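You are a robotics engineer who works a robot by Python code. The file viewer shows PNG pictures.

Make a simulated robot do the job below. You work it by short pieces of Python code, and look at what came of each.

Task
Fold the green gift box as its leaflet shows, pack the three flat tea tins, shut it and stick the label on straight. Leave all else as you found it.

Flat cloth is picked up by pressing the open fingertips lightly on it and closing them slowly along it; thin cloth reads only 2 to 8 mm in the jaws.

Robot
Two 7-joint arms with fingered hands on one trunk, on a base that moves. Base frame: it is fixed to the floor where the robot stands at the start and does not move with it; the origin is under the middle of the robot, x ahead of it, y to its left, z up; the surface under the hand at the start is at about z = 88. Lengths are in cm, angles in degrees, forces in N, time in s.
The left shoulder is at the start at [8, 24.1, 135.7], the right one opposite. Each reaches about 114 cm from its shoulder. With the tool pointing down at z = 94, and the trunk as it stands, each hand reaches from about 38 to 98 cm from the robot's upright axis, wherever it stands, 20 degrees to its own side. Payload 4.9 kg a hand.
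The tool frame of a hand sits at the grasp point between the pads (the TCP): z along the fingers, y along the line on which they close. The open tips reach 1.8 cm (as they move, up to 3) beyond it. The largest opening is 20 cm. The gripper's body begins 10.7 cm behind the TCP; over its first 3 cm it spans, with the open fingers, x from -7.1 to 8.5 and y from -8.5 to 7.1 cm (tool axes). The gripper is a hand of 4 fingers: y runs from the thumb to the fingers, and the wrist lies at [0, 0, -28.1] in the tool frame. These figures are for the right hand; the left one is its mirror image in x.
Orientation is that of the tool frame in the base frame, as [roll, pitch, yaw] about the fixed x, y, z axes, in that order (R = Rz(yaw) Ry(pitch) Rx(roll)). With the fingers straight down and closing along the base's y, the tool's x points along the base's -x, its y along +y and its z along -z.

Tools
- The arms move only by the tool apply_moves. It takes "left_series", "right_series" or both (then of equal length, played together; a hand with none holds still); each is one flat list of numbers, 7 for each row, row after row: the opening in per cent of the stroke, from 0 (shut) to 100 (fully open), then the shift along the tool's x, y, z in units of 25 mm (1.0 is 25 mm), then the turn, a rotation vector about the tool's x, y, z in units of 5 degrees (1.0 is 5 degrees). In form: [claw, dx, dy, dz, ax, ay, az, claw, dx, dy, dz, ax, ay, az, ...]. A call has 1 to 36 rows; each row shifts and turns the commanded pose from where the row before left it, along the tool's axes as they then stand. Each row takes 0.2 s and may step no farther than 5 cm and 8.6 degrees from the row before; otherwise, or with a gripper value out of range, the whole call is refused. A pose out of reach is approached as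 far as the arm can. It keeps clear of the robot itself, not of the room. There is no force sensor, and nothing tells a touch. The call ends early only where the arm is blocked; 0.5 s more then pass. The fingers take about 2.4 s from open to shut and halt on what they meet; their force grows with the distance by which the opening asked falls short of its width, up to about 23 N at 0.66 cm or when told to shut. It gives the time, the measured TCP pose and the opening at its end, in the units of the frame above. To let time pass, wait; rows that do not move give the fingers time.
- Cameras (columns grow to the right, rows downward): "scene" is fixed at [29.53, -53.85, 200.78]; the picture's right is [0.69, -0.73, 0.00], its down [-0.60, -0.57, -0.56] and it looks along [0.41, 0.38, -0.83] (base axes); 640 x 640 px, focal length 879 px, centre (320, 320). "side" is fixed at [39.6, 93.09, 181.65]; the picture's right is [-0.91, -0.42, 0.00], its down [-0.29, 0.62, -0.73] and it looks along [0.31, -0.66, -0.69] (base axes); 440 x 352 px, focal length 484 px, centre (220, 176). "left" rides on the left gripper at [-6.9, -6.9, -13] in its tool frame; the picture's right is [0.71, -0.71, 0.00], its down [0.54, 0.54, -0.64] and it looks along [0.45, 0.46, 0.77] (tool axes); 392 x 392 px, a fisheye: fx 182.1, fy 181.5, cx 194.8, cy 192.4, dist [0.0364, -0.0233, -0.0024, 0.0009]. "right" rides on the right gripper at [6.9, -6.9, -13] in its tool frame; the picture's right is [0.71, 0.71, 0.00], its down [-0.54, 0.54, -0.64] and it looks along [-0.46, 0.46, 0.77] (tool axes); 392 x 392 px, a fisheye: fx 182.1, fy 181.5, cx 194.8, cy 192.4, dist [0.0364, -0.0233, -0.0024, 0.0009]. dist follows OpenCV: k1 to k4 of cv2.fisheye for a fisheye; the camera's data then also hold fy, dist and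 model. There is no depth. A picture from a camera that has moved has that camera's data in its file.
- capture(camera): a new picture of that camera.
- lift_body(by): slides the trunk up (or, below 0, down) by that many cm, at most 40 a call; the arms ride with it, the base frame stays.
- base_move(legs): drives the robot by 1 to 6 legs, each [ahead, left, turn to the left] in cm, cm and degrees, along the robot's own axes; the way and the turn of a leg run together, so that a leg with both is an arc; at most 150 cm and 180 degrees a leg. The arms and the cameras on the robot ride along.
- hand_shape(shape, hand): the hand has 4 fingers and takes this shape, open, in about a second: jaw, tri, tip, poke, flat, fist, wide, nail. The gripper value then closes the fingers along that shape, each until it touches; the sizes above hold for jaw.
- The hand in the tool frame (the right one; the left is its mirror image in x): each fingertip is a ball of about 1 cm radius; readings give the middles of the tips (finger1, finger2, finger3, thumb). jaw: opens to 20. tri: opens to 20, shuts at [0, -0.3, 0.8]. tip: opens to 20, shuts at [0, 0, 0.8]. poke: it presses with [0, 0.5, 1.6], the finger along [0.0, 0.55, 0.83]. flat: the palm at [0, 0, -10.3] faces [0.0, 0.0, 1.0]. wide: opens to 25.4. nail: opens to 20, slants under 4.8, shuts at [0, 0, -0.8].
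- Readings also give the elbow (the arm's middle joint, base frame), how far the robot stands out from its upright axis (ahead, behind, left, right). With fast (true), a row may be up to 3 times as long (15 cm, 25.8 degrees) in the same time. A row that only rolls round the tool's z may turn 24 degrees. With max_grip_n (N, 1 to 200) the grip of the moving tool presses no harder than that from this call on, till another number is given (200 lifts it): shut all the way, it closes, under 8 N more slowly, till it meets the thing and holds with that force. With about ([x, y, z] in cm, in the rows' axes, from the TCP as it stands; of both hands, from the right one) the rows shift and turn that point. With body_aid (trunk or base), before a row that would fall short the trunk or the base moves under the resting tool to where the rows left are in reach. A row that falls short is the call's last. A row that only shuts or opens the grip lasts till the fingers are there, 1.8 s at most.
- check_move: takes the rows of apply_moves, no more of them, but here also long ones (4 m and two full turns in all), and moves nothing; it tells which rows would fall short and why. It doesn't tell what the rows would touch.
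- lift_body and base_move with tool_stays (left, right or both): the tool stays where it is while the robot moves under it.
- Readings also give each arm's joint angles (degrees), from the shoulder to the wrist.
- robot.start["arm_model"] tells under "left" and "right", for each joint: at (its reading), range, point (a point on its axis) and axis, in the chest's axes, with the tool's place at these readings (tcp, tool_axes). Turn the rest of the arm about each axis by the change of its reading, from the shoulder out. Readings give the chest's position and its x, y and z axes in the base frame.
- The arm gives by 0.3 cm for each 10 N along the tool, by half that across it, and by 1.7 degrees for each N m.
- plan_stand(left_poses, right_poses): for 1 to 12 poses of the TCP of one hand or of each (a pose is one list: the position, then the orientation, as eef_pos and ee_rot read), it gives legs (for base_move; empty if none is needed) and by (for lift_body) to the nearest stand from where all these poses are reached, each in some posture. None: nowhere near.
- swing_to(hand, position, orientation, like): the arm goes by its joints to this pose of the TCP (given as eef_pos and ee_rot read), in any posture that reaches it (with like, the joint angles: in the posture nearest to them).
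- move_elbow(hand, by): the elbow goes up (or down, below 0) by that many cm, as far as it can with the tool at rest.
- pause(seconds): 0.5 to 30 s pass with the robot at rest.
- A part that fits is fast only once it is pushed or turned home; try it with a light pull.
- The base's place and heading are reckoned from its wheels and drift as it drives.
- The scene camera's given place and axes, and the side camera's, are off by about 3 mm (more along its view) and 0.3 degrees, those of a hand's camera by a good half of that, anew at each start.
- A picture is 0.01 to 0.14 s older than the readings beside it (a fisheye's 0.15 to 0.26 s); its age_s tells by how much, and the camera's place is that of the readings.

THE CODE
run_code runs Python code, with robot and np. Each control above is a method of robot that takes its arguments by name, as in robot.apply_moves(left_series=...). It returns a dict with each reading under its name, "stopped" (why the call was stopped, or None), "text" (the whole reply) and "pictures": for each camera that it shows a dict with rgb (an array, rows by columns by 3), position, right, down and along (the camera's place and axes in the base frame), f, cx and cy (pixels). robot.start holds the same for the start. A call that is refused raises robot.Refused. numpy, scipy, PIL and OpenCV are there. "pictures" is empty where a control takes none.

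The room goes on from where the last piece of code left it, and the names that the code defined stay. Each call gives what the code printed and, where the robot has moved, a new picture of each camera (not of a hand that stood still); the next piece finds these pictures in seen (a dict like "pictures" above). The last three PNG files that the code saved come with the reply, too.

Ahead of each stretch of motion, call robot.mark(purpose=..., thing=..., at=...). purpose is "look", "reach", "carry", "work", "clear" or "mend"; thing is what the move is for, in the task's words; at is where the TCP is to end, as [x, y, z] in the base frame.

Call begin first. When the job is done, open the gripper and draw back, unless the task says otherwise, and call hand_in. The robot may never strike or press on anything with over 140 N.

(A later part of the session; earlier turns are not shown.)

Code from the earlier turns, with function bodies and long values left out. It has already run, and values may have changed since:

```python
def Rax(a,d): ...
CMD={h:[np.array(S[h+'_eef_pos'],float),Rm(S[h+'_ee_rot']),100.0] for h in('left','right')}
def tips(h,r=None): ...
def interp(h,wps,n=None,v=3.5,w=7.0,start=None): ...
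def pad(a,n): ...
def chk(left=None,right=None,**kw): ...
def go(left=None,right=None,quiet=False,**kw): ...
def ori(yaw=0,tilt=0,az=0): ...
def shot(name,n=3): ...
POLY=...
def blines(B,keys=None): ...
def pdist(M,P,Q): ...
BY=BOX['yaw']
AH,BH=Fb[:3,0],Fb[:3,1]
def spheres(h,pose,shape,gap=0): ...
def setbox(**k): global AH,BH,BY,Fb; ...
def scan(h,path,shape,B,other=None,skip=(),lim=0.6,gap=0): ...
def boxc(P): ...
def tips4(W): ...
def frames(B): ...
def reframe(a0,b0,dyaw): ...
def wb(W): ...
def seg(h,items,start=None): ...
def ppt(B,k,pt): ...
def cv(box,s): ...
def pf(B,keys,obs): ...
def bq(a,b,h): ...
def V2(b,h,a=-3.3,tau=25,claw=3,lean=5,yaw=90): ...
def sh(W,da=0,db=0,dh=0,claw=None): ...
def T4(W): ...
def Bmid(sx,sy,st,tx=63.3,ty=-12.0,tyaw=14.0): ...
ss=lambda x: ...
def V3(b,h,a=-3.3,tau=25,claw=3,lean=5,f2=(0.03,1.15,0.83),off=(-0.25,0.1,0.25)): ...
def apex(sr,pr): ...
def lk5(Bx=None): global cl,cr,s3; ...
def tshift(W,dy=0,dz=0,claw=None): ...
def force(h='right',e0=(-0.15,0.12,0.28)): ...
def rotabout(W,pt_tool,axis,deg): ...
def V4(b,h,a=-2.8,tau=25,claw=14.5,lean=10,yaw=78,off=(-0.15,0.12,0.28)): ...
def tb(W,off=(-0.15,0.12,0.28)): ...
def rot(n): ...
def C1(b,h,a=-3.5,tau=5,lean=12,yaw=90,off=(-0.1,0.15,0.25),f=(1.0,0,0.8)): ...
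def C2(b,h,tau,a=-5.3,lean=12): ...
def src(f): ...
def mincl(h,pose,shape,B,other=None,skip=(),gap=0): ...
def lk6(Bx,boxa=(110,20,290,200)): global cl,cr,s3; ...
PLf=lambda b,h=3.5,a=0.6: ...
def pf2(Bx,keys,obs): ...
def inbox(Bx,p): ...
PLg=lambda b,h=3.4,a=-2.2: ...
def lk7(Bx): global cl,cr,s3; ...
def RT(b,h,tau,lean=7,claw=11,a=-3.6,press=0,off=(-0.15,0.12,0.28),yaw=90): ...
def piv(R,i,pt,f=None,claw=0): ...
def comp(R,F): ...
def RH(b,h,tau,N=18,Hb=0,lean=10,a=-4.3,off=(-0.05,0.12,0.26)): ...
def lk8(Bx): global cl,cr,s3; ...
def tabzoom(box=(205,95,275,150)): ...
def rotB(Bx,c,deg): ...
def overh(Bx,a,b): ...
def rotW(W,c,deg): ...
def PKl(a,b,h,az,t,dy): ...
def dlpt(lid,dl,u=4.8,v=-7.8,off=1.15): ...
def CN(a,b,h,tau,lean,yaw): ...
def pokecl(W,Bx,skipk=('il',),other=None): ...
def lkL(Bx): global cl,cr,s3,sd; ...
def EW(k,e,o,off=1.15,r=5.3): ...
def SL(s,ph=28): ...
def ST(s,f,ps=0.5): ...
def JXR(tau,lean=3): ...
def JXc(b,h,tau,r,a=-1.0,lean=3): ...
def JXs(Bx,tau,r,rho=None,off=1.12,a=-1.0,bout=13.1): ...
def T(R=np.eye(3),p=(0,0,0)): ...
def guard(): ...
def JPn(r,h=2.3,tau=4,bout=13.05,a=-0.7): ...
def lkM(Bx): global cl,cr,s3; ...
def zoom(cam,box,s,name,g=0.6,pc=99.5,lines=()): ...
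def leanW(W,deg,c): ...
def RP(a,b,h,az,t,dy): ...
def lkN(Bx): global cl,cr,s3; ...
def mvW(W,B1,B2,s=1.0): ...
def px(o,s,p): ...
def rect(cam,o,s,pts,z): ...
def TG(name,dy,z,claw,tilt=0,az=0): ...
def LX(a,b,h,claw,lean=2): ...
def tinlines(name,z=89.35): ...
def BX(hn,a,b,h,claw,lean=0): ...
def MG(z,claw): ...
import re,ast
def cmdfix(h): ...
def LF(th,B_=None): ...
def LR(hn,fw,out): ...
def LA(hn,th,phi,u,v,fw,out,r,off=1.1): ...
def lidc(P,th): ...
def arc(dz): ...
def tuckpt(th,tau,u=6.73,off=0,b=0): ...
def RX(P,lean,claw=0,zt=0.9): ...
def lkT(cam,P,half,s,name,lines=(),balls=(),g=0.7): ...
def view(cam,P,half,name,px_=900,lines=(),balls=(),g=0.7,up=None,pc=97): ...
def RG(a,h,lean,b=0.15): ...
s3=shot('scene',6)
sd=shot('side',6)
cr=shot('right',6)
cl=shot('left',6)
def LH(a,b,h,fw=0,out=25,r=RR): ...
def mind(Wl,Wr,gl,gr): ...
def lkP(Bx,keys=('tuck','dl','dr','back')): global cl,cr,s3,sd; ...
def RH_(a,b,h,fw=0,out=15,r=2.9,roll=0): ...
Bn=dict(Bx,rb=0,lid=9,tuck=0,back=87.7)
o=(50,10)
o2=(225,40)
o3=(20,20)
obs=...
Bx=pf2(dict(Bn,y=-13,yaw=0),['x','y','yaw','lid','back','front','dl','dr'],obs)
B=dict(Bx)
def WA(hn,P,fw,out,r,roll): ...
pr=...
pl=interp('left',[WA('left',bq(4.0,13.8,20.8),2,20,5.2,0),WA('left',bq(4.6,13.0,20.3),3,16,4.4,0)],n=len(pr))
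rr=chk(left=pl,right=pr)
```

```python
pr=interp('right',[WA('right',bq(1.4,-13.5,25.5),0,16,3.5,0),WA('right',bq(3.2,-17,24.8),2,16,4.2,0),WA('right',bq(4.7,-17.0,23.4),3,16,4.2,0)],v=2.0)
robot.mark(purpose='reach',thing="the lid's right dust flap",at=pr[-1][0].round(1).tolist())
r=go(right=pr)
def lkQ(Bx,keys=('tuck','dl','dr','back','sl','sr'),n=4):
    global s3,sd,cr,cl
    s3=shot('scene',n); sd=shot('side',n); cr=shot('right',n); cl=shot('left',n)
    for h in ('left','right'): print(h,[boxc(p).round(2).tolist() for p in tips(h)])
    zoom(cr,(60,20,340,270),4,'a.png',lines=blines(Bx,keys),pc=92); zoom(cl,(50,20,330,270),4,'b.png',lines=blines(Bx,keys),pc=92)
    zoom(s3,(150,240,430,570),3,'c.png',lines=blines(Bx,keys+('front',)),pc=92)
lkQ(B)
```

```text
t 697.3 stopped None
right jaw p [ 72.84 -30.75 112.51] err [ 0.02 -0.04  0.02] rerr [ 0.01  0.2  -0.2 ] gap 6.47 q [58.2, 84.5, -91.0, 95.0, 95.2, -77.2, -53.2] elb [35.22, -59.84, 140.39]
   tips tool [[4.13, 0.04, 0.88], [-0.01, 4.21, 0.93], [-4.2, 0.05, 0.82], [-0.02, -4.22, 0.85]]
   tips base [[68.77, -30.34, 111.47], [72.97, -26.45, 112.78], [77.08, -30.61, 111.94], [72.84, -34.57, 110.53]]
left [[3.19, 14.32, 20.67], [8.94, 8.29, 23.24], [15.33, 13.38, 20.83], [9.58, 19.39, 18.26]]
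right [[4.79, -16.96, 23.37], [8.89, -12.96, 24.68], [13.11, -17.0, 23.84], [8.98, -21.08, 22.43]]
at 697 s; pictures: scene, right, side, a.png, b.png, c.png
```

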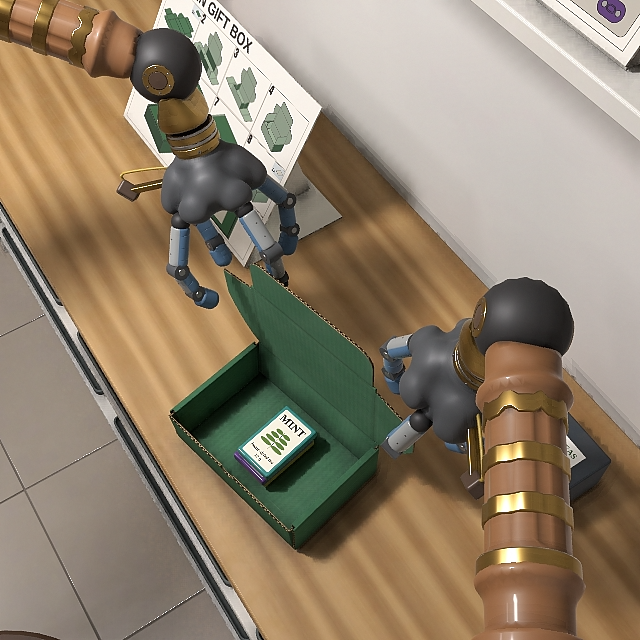

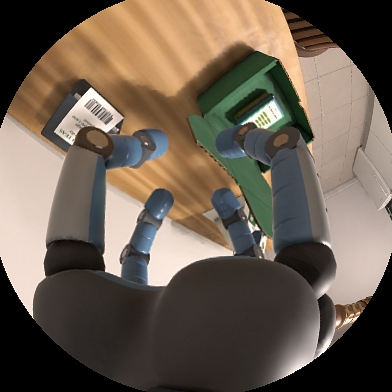

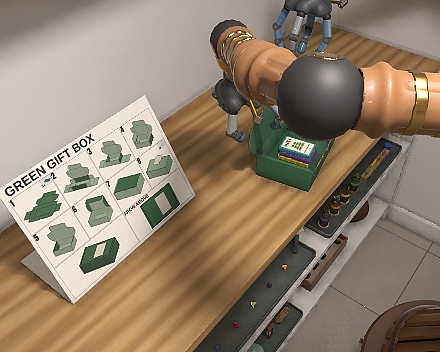

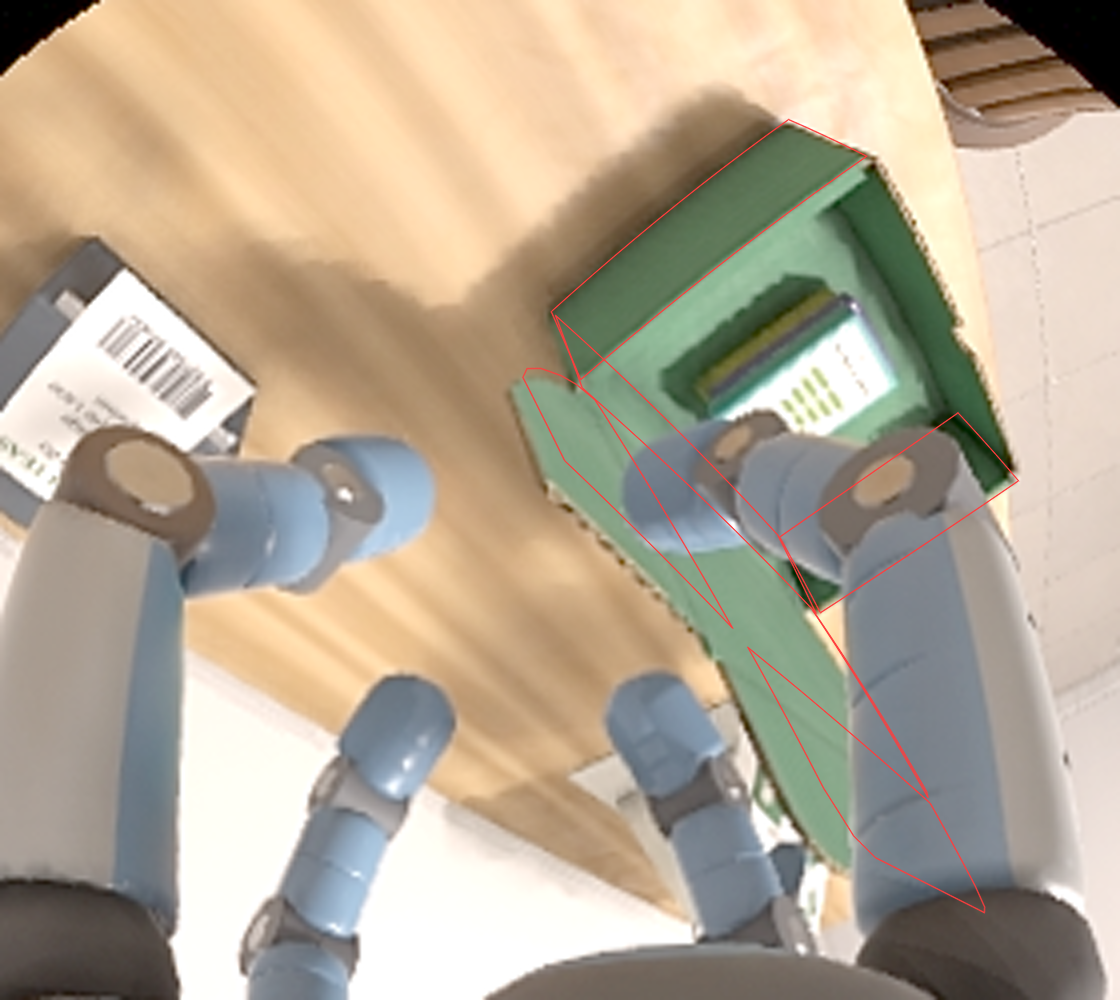

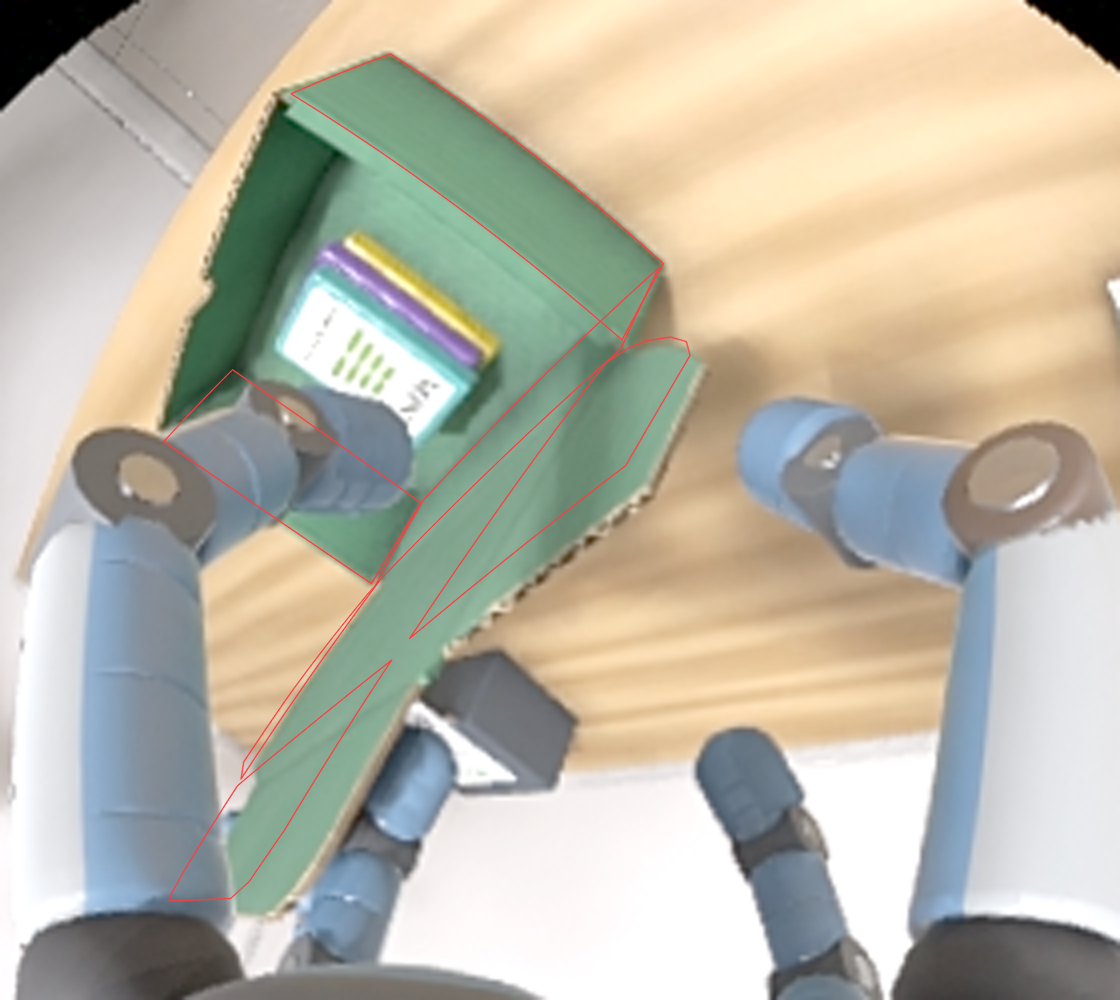

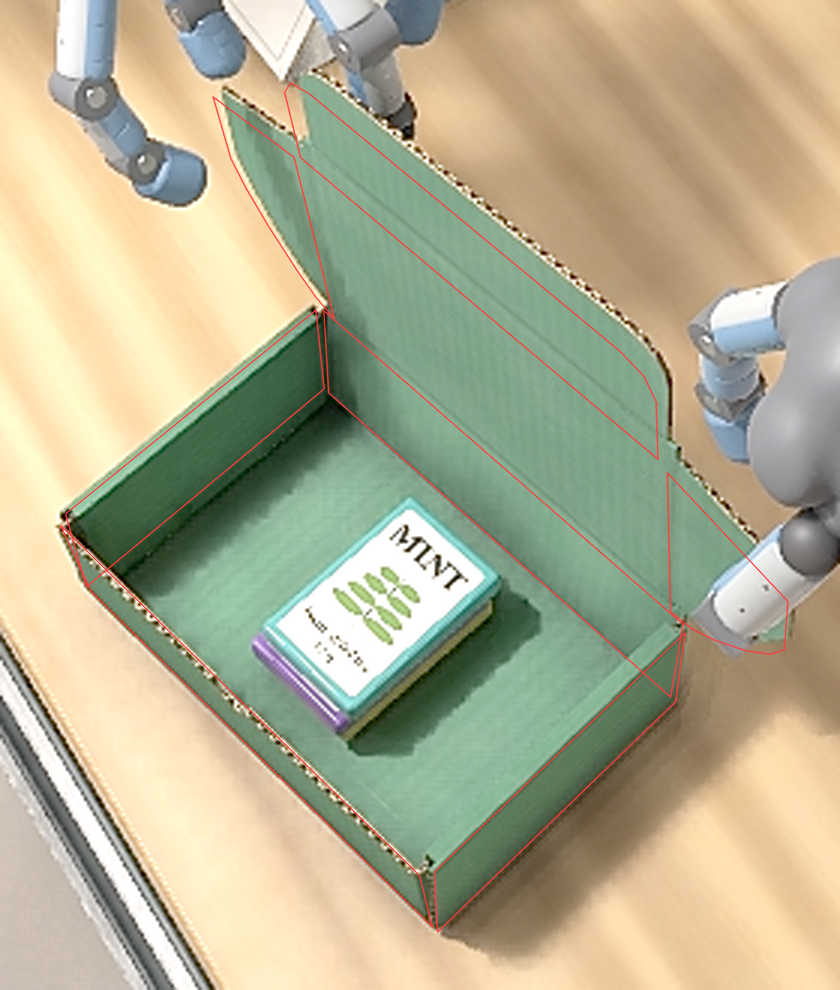

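```python
o=(60,20); o3=(50,20); os_=(150,240)
obs=[(s3,'front',(7.35,11.55),'L',px(os_,3,(60,525))),(s3,'front',(7.35,11.55),'R',px(os_,3,(425,875))),(s3,'base',(-7.74,-11.9),None,px(os_,3,(440,932))),(s3,'dl',(6.4,-12.05),None,px(os_,3,(223,90))),(s3,'dl',(0,-14.55),None,px(os_,3,(298,146))),(s3,'lid',(15.07,10.8),'R',px(os_,3,(678,447))),(s3,'back',(7.33,11.55),'R',px(os_,3,(685,620))),
(cl,'dl',(6.4,-12.05),None,px(o3,4,(652,495))),(cl,'dl',(0,-14.55),None,px(o3,4,(445,655))),(cl,'base',(7.74,11.9),None,px(o3,4,(665,262))),(cl,'base',(-7.74,11.9),None,px(o3,4,(390,53))),(cl,'dl',(6.4,-6.9),None,px(o3,4,(706,367))),
(cr,'dr',(6.4,12.05),None,px(o,4,(547,485))),(cr,'dr',(6.4,6.9),None,px(o,4,(509,392))),(cr,'dr',(0,14.55),None,px(o,4,(705,643))),(cr,'base',(-7.74,-11.9),None,px(o,4,(790,121))),(cr,'base',(7.74,-11.9),None,px(o,4,(552,313)))]
Bx=pf2(dict(B,lid=3),['x','y','yaw','lid','back','front','dl','dr'],obs)
B=dict(Bx); setbox(x=B['x'],y=B['y'],yaw=B['yaw']); th0=B['lid']+B['back']-90; print(th0)
def flapd(hn,W,Bq,keyset):
    Q,r_,N=spheres(hn,W,'jaw',round(W[2]*0.2,1)); F=frames(Bq); out={}
    for k in keyset:
        d=pdist(F[k],POLY[k],Q)-r_
        for nm in ('f1','th','f2','f3','body','cam'):
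            m=np.array([x.split('_')[0]==nm for x in N]); out[(nm,k)]=float(d[m].min())
    return out
def WF(hn,phi,th,r,fw,out,roll,uA,vA,off=1.1):
    s=1 if hn=='left' else -1; Hh,ev,en=LF(th); p=np.radians(phi)
    du=s*BH*np.cos(p)+en*np.sin(p); no=s*BH*np.sin(p)-en*np.cos(p)
    return WA(hn,Hh+s*10.8*BH+vA*ev+uA*du-off*no,fw,out,r,roll)
def flapc(hn,P,phi,th):
    s=1 if hn=='left' else -1; Hh,ev,en=LF(th); p=np.radians(phi); d=np.array(P)-Hh-s*10.8*BH
    return np.array([d@(s*BH*np.cos(p)+en*np.sin(p)),d@ev,d@(s*BH*np.sin(p)-en*np.cos(p))]).round(1).tolist()
def solveF(phi,th,r,fw,out,uA,vA):
    Bq=dict(B,lid=th+90-B['back'],dl=phi,dr=phi); lo,hi=phi-25,phi+45
    for _ in range(14):
        m=(lo+hi)/2; W=WF('left',phi,th,r,fw,out,m,uA,vA); C=tips4(W)[3]
        if flapc('left',C,phi,th)[2]>1.1: lo=m
        else: hi=m
    W=WF('left',phi,th,r,fw,out,lo,uA,vA); d=flapd('left',W,Bq,('dl','lid','tuck'))
    return lo,flapc('left',tips4(W)[3],phi,th),{k[0]+'/'+k[1]:round(v,1) for k,v in d.items() if v<0.7}
for phi,fw,out,uA in ((0,2,15,1.2),(20,3,15,1.2),(40,5,15,1.3),(60,10,13,1.4),(80,16,10,1.5),(100,23,6,1.8),(120,30,2,2.2)):
    print(phi,solveF(phi,th0,3.0,fw,out,uA,12.0))
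```

```text
{'x': 64.48, 'y': -13.22, 'yaw': -1.18, 'lid': 5.37, 'back': 87.29, 'front': 86.17, 'dl': -6.37, 'dr': -0.12} [[0.2, 0.2], [-0.9, -0.8], [-0.4, -0.2], [0.3, -1.4], [2.4, -0.3], [1.1, 1.0], [-0.0, -0.3], [0.6, -2.1], [-2.5, -0.1], [-0.1, -0.1], [-0.5, -0.2], [-0.1, -0.1], [-1.1, -0.5], [0.4, -0.1], [1.0, 0.8], [-0.9, -0.5], [-0.8, 0.3]]
2.660000000000011
0 (12.7899169921875, [4.7, 11.0, 1.2], {'f1/dl': -0.1, 'th/dl': 0.0, 'f1/lid': 0.5})
20 (32.2259521484375, [4.6, 10.9, 1.2], {'f1/dl': -0.2, 'th/dl': 0.0, 'f1/lid': 0.5})
40 (51.9354248046875, [4.7, 10.8, 1.2], {'f1/dl': -0.3, 'th/dl': 0.0, 'f1/lid': 0.5})
60 (72.520751953125, [4.8, 10.9, 1.2], {'f1/dl': -0.3, 'th/dl': 0.0, 'f1/lid': 0.6})
80 (92.734375, [4.9, 10.7, 1.2], {'f1/dl': -0.3, 'th/dl': 0.0, 'f1/lid': 0.5})
100 (111.8499755859375, [5.0, 10.4, 1.2], {'f1/dl': -0.3, 'th/dl': 0.0, 'f1/lid': 0.4})
120 (128.8507080078125, [5.2, 10.0, 1.2], {'f1/dl': -0.5, 'th/dl': 0.0, 'f1/lid': 0.2})
at 697 s; pictures: none, as the robot has not moved
```

```python
B.update(yaw=-1.3); setbox(yaw=-1.3); rW=3.3
TAB=[]
for phi,fw,out,uA,vA in ((0,2.7,8,0.8,11.6),(20,3,8,0.9,11.7),(40,5,8,1.1,11.8),(60,10,8,1.3,12),(80,17,6,1.5,12.2),(100,24,3,1.8,12.4),(120,31,0,2.2,12.6),(130,34,0,2.6,12.7)):
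    ro,c_,d_=solveF(phi,th0,rW,fw,out,uA,vA); print(phi,round(ro,1),c_,d_); TAB.append((phi,fw,out,uA,vA,ro))
TAB=np.array(TAB)
def WW(hn,phi,extra=0,off=1.1,r=rW):
    fw,out,uA,vA,ro=[np.interp(phi,TAB[:,0],TAB[:,i]) for i in range(1,6)]
    return WF(hn,phi,th0,r,fw,out,ro+extra,uA,vA,off)
E1={'left':np.array([-0.12,0.15,0.05]),'right':np.array([-0.05,0.05,0.08])}
def cE(hn,W): return [W[0]-E1[hn],W[1],W[2]]
Sl=cE('left',WF('left',0,th0,rW,2.7,8,-2,0.9,11.6,1.55)); Sr=cE('right',WF('right',0,th0,rW,2.7,8,0,0.9,11.6,1.65))
for hn,S in (('left',Sl),('right',Sr)): print({k[0]+'/'+k[1]:round(v,1) for k,v in flapd(hn,[S[0]+E1[hn],S[1],S[2]],B,('dl','dr','lid','tuck')).items() if v<1})
pr=interp('right',[cE('right',WF('right',0,th0,3.6,2.7,12,0,3.5,14.5,1.8)),Sr],n=8)
pl=interp('left',[cE('left',WF('left',0,th0,4.4,2.7,14,-1,2.2,12.6,2.3)),Sl],n=8)
for P in pl+pr: P[2]=max(P[2]-6,23)
scan('right',pr,'jaw',B,lim=0.3,gap=None); scan('left',pl,'jaw',B,lim=0.3,gap=None)
print([round(P[2]) for P in pl],[round(P[2]) for P in pr])
fl=[cE('left',WW('left',p)) for p in np.arange(0,131,8)]; fr=[cE('right',WW('right',p)) for p in np.arange(0,131,8)]
print([mind(a,b,4.6,4.6) for a,b in zip(fl,fr)][::4])
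rr=chk(left=pl+fl,right=pr+fr)
```

```text
0 16.2 [4.8, 11.0, 1.2] {'f1/dl': -0.2, 'th/dl': 0.0, 'f1/lid': 0.2}
20 36.0 [4.9, 11.0, 1.2] {'f1/dl': -0.3, 'th/dl': 0.0, 'f1/lid': 0.3}
40 56.0 [5.1, 11.1, 1.2] {'f1/dl': -0.3, 'th/dl': 0.0, 'f1/lid': 0.4}
60 76.3 [5.3, 11.1, 1.2] {'f1/dl': -0.2, 'th/dl': 0.0, 'f1/lid': 0.5}
80 96.4 [5.4, 11.0, 1.2] {'f1/dl': -0.1, 'th/dl': 0.0, 'f1/lid': 0.5}
100 115.3 [5.5, 10.7, 1.2] {'f1/dl': -0.2, 'th/dl': 0.0, 'f1/lid': 0.4}
120 132.0 [5.6, 10.3, 1.2] {'f1/dl': -0.2, 'th/dl': 0.0, 'f1/lid': 0.2}
130 139.6 [5.9, 10.2, 1.2] {'f1/dl': -0.3, 'th/dl': 0.0, 'f1/lid': 0.1}
{'f1/dl': 0.4, 'th/dl': 0.2, 'f1/lid': 0.6, 'f2/lid': 0.3, 'f2/tuck': 0.2}
{'f1/dr': 0.4, 'th/dr': 0.5, 'f1/lid': 0.7, 'f2/lid': 0.4, 'f2/tuck': 0.3}
5 [ 74.3  -0.9 108.5] f1_tip/dl:0.2
6 [ 74.2  -1.5 108.1] f1/dl:0.2 f1_tip/dl:0.3
7 [ 74.1  -1.9 107.9] f1/dl:0.2
[44, 40, 36, 32, 28, 24, 23, 23] [25, 23, 23, 23, 23, 23, 23, 23]
[(np.float64(12.6), 'f2', 'f2'), (np.float64(15.8), 'body', 'body'), (np.float64(14.4), 'f1', 'f1'), (np.float64(4.9), 'cam', 'cam'), (np.float64(-2.7), 'cam', 'cam')]
every row is in reach
left fingertips at the last pose, as now bent (base frame): [[72.5, -6.9, 109.2], [72.4, 1.7, 108.9], [65.2, 1.4, 104.1], [65.4, -7.2, 104.4]]
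right fingertips at the last pose, as now bent (base frame): [[71.0, -21.2, 108.3], [70.6, -27.1, 108.1], [65.7, -26.7, 104.9], [66.1, -20.8, 105.0]]
at 697 s; pictures: scene, side
```

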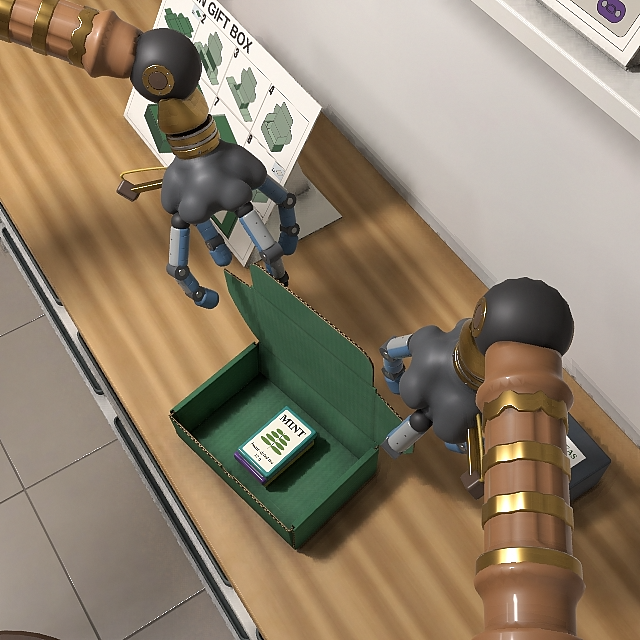

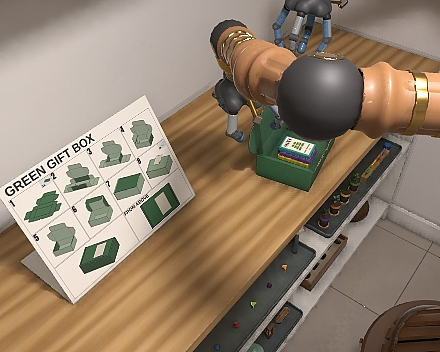

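```python
TAB=[]
for phi,fw,out,uA,vA in ((0,2.7,8,0.8,11.6),(20,3,8,0.9,11.7),(40,5,9,1.1,11.8),(60,10,10,1.3,12.1),(80,17,12,1.5,12.4),(100,24,14,1.8,12.7),(120,31,16,2.2,12.9)):
    ro,c_,d_=solveF(phi,th0,rW,fw,out,uA,vA); print(phi,round(ro,1),c_,d_); TAB.append((phi,fw,out,uA,vA,ro))
TAB=np.array(TAB)
fl=[cE('left',WW('left',p)) for p in np.arange(0,121,8)]; fr=[cE('right',WW('right',p)) for p in np.arange(0,121,8)]
print([mind(a,b,4.6,4.6)[0] for a,b in zip(fl,fr)][-5:])
rr=chk(left=pl+fl,right=pr+fr)
if 'every row' in rr['text']:
    robot.mark(purpose='reach',thing="the lid's two dust flaps",at=Sr[0].round(1).tolist())
    r=go(left=pl,right=pr,max_grip_n=200)
    lkQ(B)
```

```text
0 16.2 [4.8, 11.0, 1.2] {'f1/dl': -0.2, 'th/dl': 0.0, 'f1/lid': 0.2}
20 36.0 [4.9, 11.0, 1.2] {'f1/dl': -0.3, 'th/dl': 0.0, 'f1/lid': 0.3}
40 55.9 [5.1, 11.0, 1.2] {'f1/dl': -0.3, 'th/dl': 0.0, 'f1/lid': 0.4}
60 76.1 [5.3, 11.1, 1.2] {'f1/dl': -0.2, 'th/dl': 0.0, 'f1/lid': 0.5}
80 95.8 [5.3, 10.9, 1.2] {'f1/dl': -0.3, 'th/dl': 0.0, 'f1/lid': 0.5}
100 114.2 [5.4, 10.7, 1.2] {'f1/dl': -0.3, 'th/dl': 0.0, 'f1/lid': 0.4}
120 131.4 [5.6, 10.6, 1.2] {'f1/dl': -0.4, 'th/dl': 0.0, 'f1/lid': 0.2}
[np.float64(11.8), np.float64(10.3), np.float64(9.1), np.float64(8.0), np.float64(7.2)]
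every row is in reach
left fingertips at the last pose, as now bent (base frame): [[72.0, -6.7, 109.7], [73.9, 1.5, 107.9], [66.7, 2.2, 103.3], [64.8, -6.0, 105.1]]
right fingertips at the last pose, as now bent (base frame): [[70.8, -21.5, 108.6], [71.8, -27.2, 107.4], [66.8, -27.5, 104.3], [65.8, -21.8, 105.5]]
t 699.4 stopped None
left jaw p [ 74.03  -1.75 108.03] err [-0.03  0.13  0.17] rerr [-0.42 -0.4  -0.04] gap 4.4 q [17.9, 102.7, -117.2, 87.2, 106.7, -55.3, -31.5] elb [50.94, 34.02, 153.1]
   tips tool [[-2.75, 0.0, 0.77], [0.11, 2.67, 0.7], [2.8, 0.02, 0.67], [-0.01, -3.07, 0.68]]
   tips base [[71.33, -1.71, 107.11], [74.0, -4.5, 107.73], [76.85, -2.03, 107.54], [74.26, 1.18, 106.92]]
right jaw p [ 73.35 -25.26 107.81] err [-0.01  0.02  0.  ] rerr [0.1 0.2 0.1] gap 4.59 q [50.0, 84.6, -96.1, 95.2, 87.6, -76.8, -43.7] elb [39.62, -55.37, 140.3]
   tips tool [[3.27, 0.02, 0.81], [0.0, 3.32, 0.81], [-3.32, 0.01, 0.8], [-0.05, -3.16, 0.79]]
   tips base [[70.12, -25.06, 106.87], [73.44, -21.86, 107.48], [76.7, -25.21, 107.16], [73.39, -28.28, 106.59]]
left [[6.59, 11.67, 19.01], [9.32, 8.94, 19.63], [12.12, 11.47, 19.44], [9.45, 14.62, 18.82]]
right [[5.91, -11.71, 18.77], [9.15, -8.43, 19.38], [12.49, -11.71, 19.06], [9.25, -14.85, 18.49]]
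at 699 s; pictures: scene, right, left, side, a.png, b.png, c.png
```

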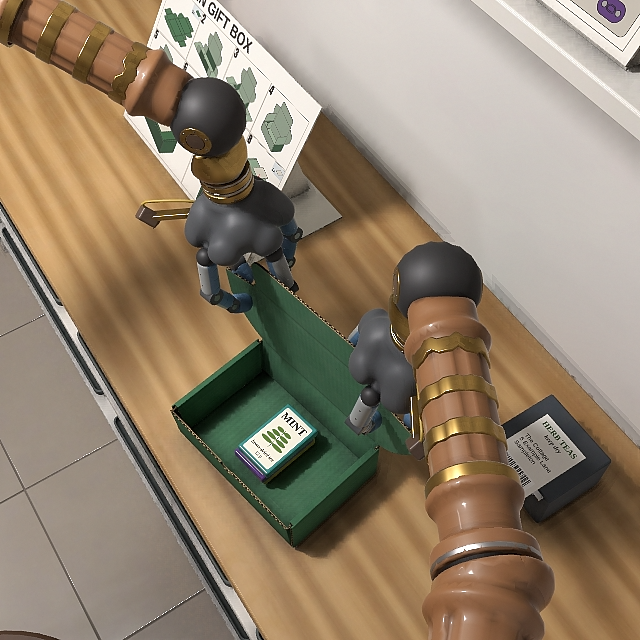

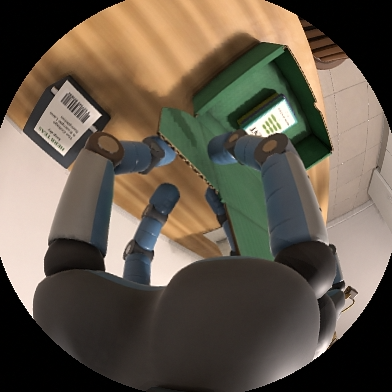

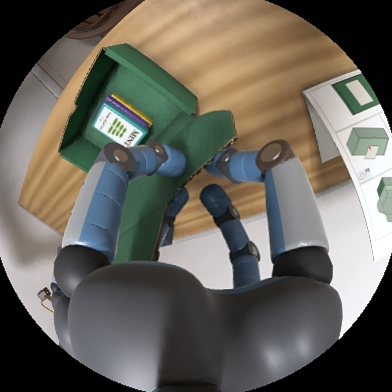

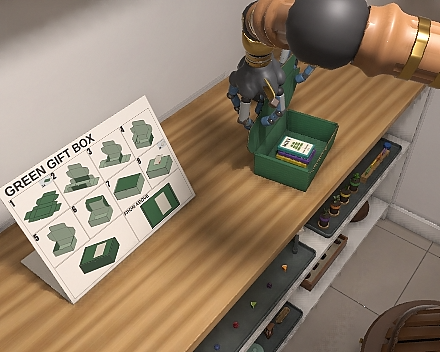

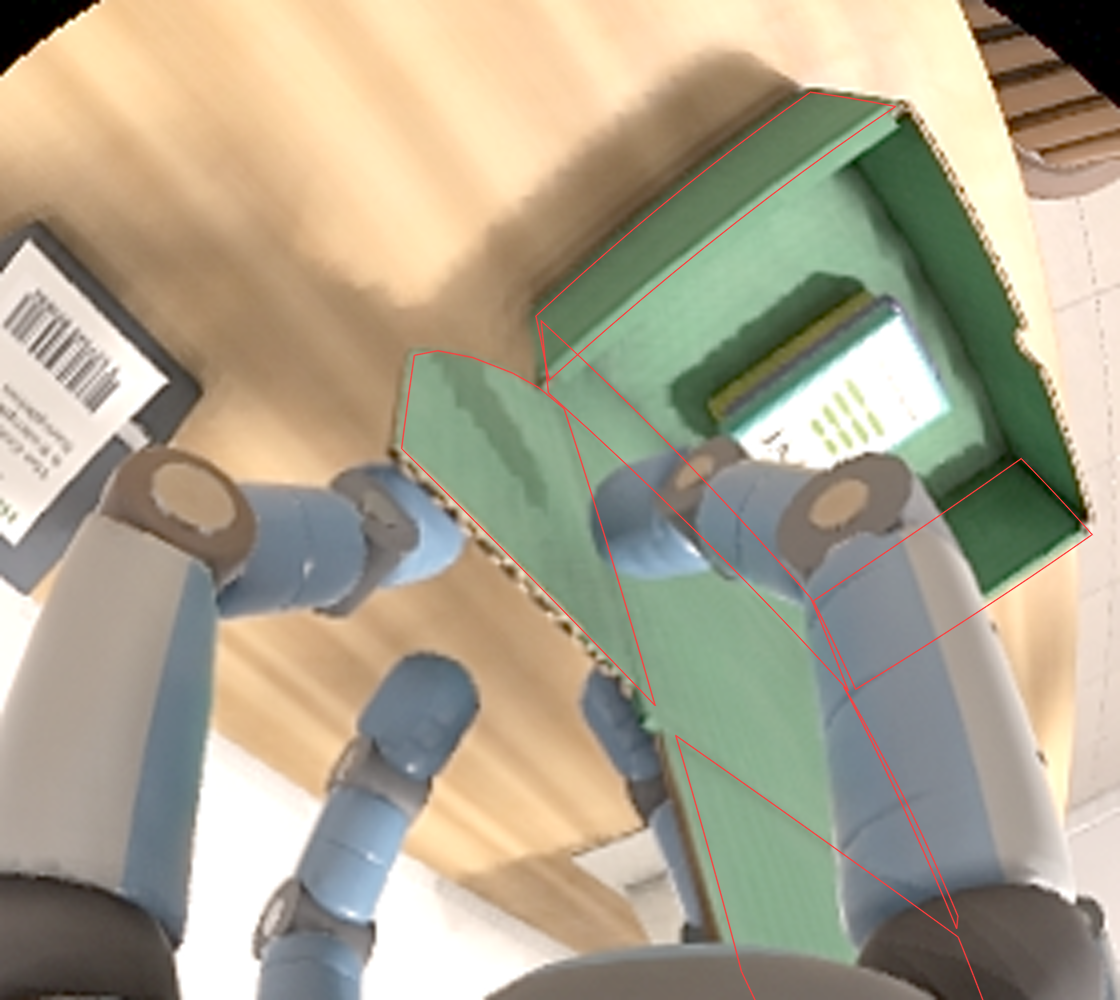

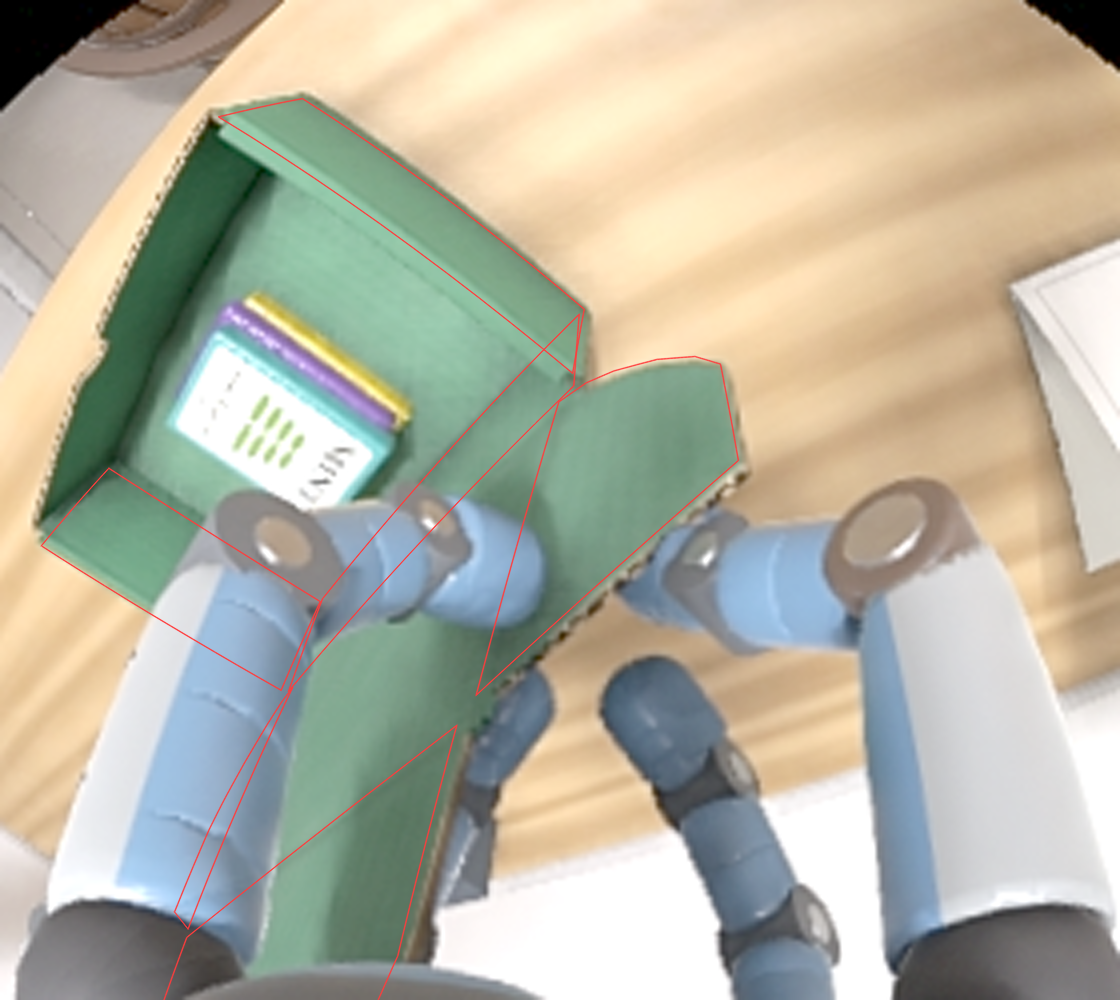

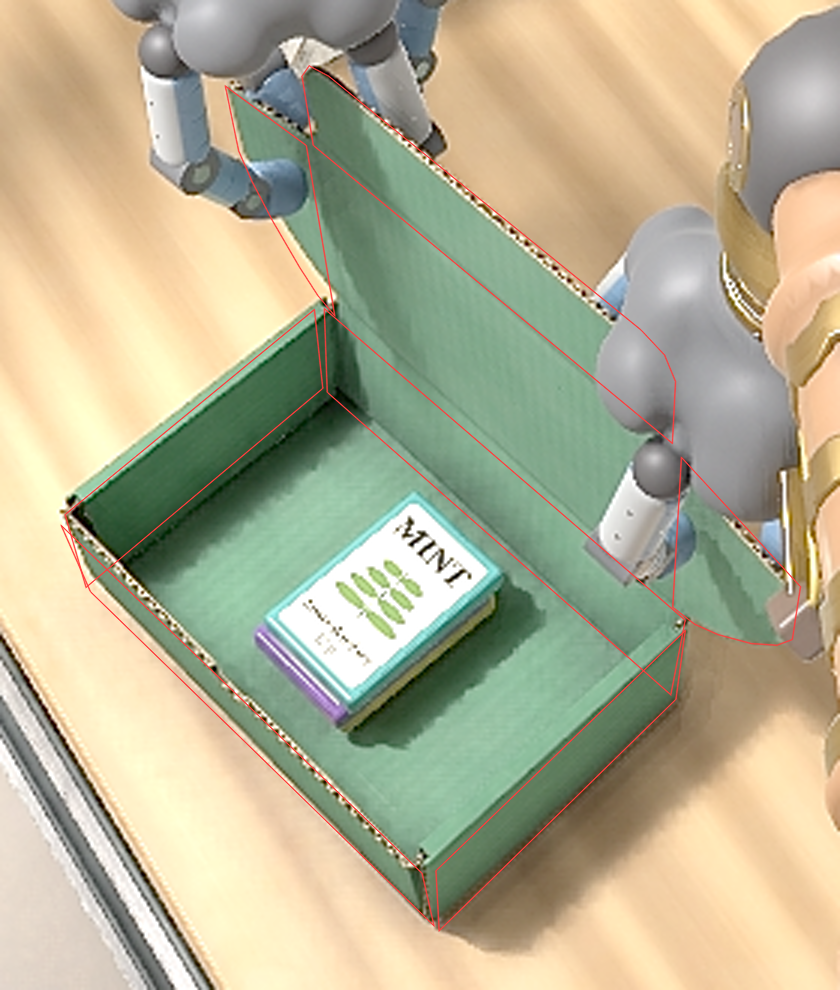

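```python
r=robot.capture(camera='scene'); print({k:r[k] for k in r if 'finger' in k or 'time' in k})
print(r['text'][:600])
```

```text
{}
taken
at 699 s; pictures: none, as the robot has not moved
```

```python
rr=robot.check_move(left_series=[23,0,0,0,0,0,0]); print(rr['text'])
P=np.array(ast.literal_eval(re.search(r'left fingertips at the last pose.*?: (\[\[.*?\]\])',rr['text']).group(1)))
print([boxc(p).round(2).tolist() for p in P], np.linalg.norm(P[0]-P[2])/2,np.linalg.norm(P[1]-P[3])/2)
cl=shot('left',4); s3=shot('scene',4)
zoom(cl,(130,100,270,250),7,'b.png',pc=92,lines=blines(B,('dl',))); zoom(s3,(160,230,300,440),5,'c.png',lines=blines(B,('dl','sl','front')),pc=92)
```

```text
every row is in reach
left fingertips at the last pose, as now bent (base frame): [[71.3, -1.7, 107.0], [73.9, -4.5, 107.6], [76.8, -2.0, 107.4], [74.3, 1.1, 106.8]]
[[6.56, 11.67, 18.9], [9.22, 8.93, 19.5], [12.06, 11.5, 19.3], [9.49, 14.54, 18.7]] 2.7613402542968153 2.8354893757515645
at 699 s; pictures: scene, side, b.png, c.png
```

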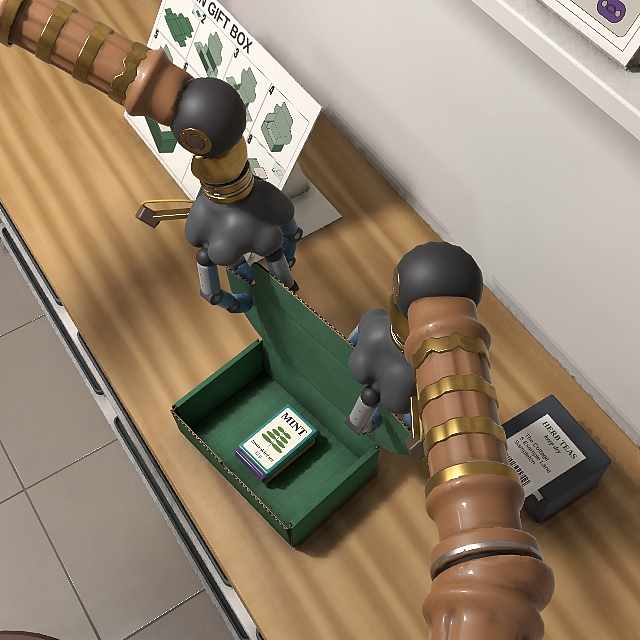

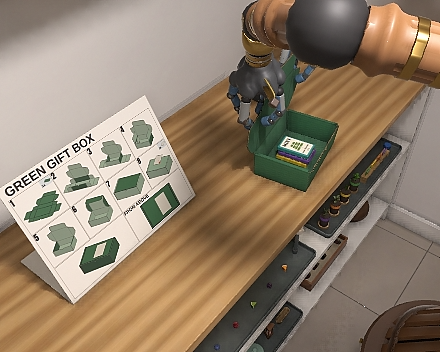

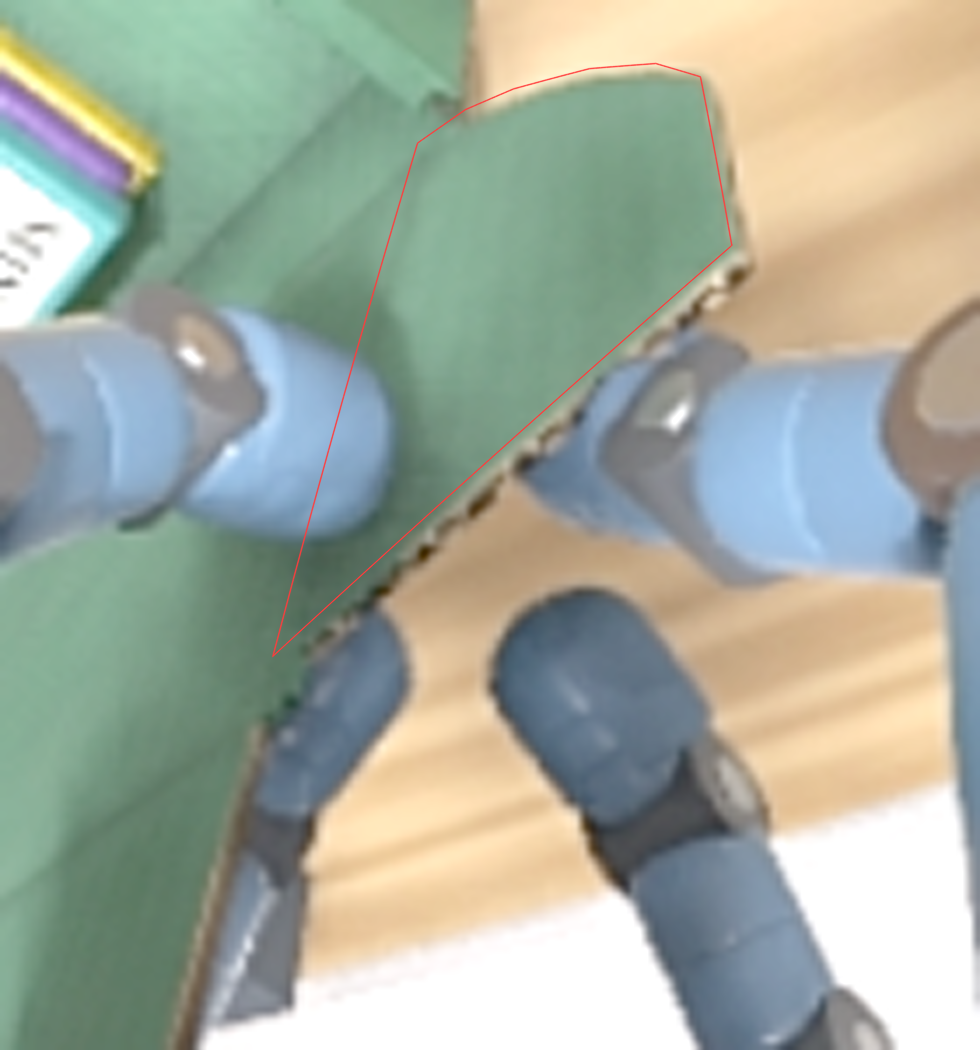

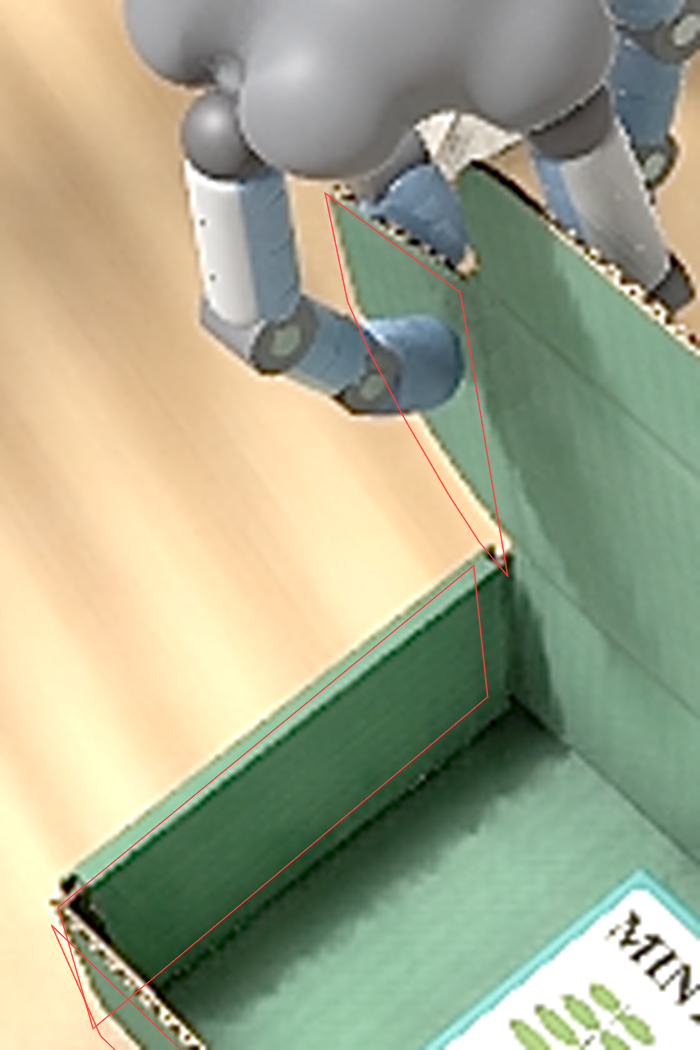

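```python
rW=3.48; TAB=[]
for phi,fw,out,uA,vA in ((0,2.7,8,0.6,11.6),(20,3,8,0.7,11.6),(40,5,9,0.8,11.7),(60,10,10,1.0,11.9),(80,17,12,1.25,12.2),(100,24,14,1.6,12.5),(120,31,16,2.15,12.7)):
    ro,c_,d_=solveF(phi,th0,rW,fw,out,uA,vA); print(phi,round(ro,1),c_,d_); TAB.append((phi,fw,out,uA,vA,ro))
TAB=np.array(TAB)
def W2(hn,phi,extra=0,off=1.1):
    W=cE(hn,WW(hn,phi,extra,off,rW)); W[0]=W[0]+0.15*AH; W[2]=24.8; return W
P={}
for hn in ('left','right'):
    W0=[CMD[hn][0],CMD[hn][1],24.8]
    P[hn]=seg(hn,[(W0,2),(W2(hn,0,-8,1.3),2)])+[W2(hn,p) for p in (0,7,14,21,28,35,41,45)]
robot.mark(purpose='work',thing="the lid's two dust flaps: fold them in",at=P['right'][-1][0].round(1).tolist())
r=go(left=P['left'],right=P['right'])
lkQ(dict(B,dl=45,dr=45))
```

```text
0 17.8 [4.9, 10.9, 1.2] {'f1/dl': -0.2, 'th/dl': -0.0, 'f1/lid': 0.1}
20 37.6 [5.0, 10.9, 1.2] {'f1/dl': -0.3, 'th/dl': -0.0, 'f1/lid': 0.1, 'f1/tuck': 0.7}
40 57.6 [5.1, 10.9, 1.2] {'f1/dl': -0.4, 'th/dl': -0.0, 'f1/lid': 0.2, 'f1/tuck': 0.5}
60 77.8 [5.2, 10.8, 1.2] {'f1/dl': -0.3, 'th/dl': 0.0, 'f1/lid': 0.3, 'f1/tuck': 0.6}
80 97.5 [5.3, 10.6, 1.2] {'f1/dl': -0.3, 'th/dl': 0.0, 'f1/lid': 0.3}
100 115.9 [5.4, 10.4, 1.2] {'f1/dl': -0.5, 'th/dl': 0.0, 'f1/lid': 0.2}
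120 133.4 [5.8, 10.3, 1.2] {'f1/dl': -0.5, 'th/dl': 0.0, 'f1/lid': 0.1}
t 702.5 stopped None
left jaw p [ 72.68   0.37 107.58] err [-0.04  0.12  0.06] rerr [-0.52 -0.23 -0.41] gap 4.86 q [20.6, 106.6, -121.2, 94.7, 104.3, -47.0, 36.6] elb [49.74, 35.98, 156.03]
   tips tool [[-3.65, -0.04, 0.83], [0.0, 3.34, 0.79], [3.42, -0.05, 0.74], [-0.08, -3.42, 0.82]]
   tips base [[70.91, -2.9, 107.12], [75.64, -1.36, 107.4], [74.42, 3.21, 106.51], [69.79, 1.8, 106.18]]
right jaw p [ 72.05 -27.21 107.34] err [ 0.02  0.04 -0.15] rerr [0.05 0.18 0.47] gap 4.9 q [55.1, 83.2, -96.1, 100.2, 84.1, -74.2, 18.3] elb [36.6, -58.27, 139.3]
   tips tool [[3.49, 0.04, 0.79], [0.02, 3.44, 0.78], [-3.4, -0.11, 0.74], [0.03, -3.39, 0.79]]
   tips base [[70.57, -23.98, 106.9], [75.16, -25.55, 107.15], [73.59, -30.14, 106.28], [69.13, -28.55, 106.0]]
left [[6.2, 10.47, 19.02], [10.88, 12.11, 19.3], [9.57, 16.65, 18.41], [4.96, 15.13, 18.08]]
right [[6.33, -10.62, 18.8], [10.95, -12.08, 19.05], [9.5, -16.71, 18.18], [5.0, -15.22, 17.9]]
at 702 s; pictures: scene, right, left, side, a.png, b.png, c.png
```

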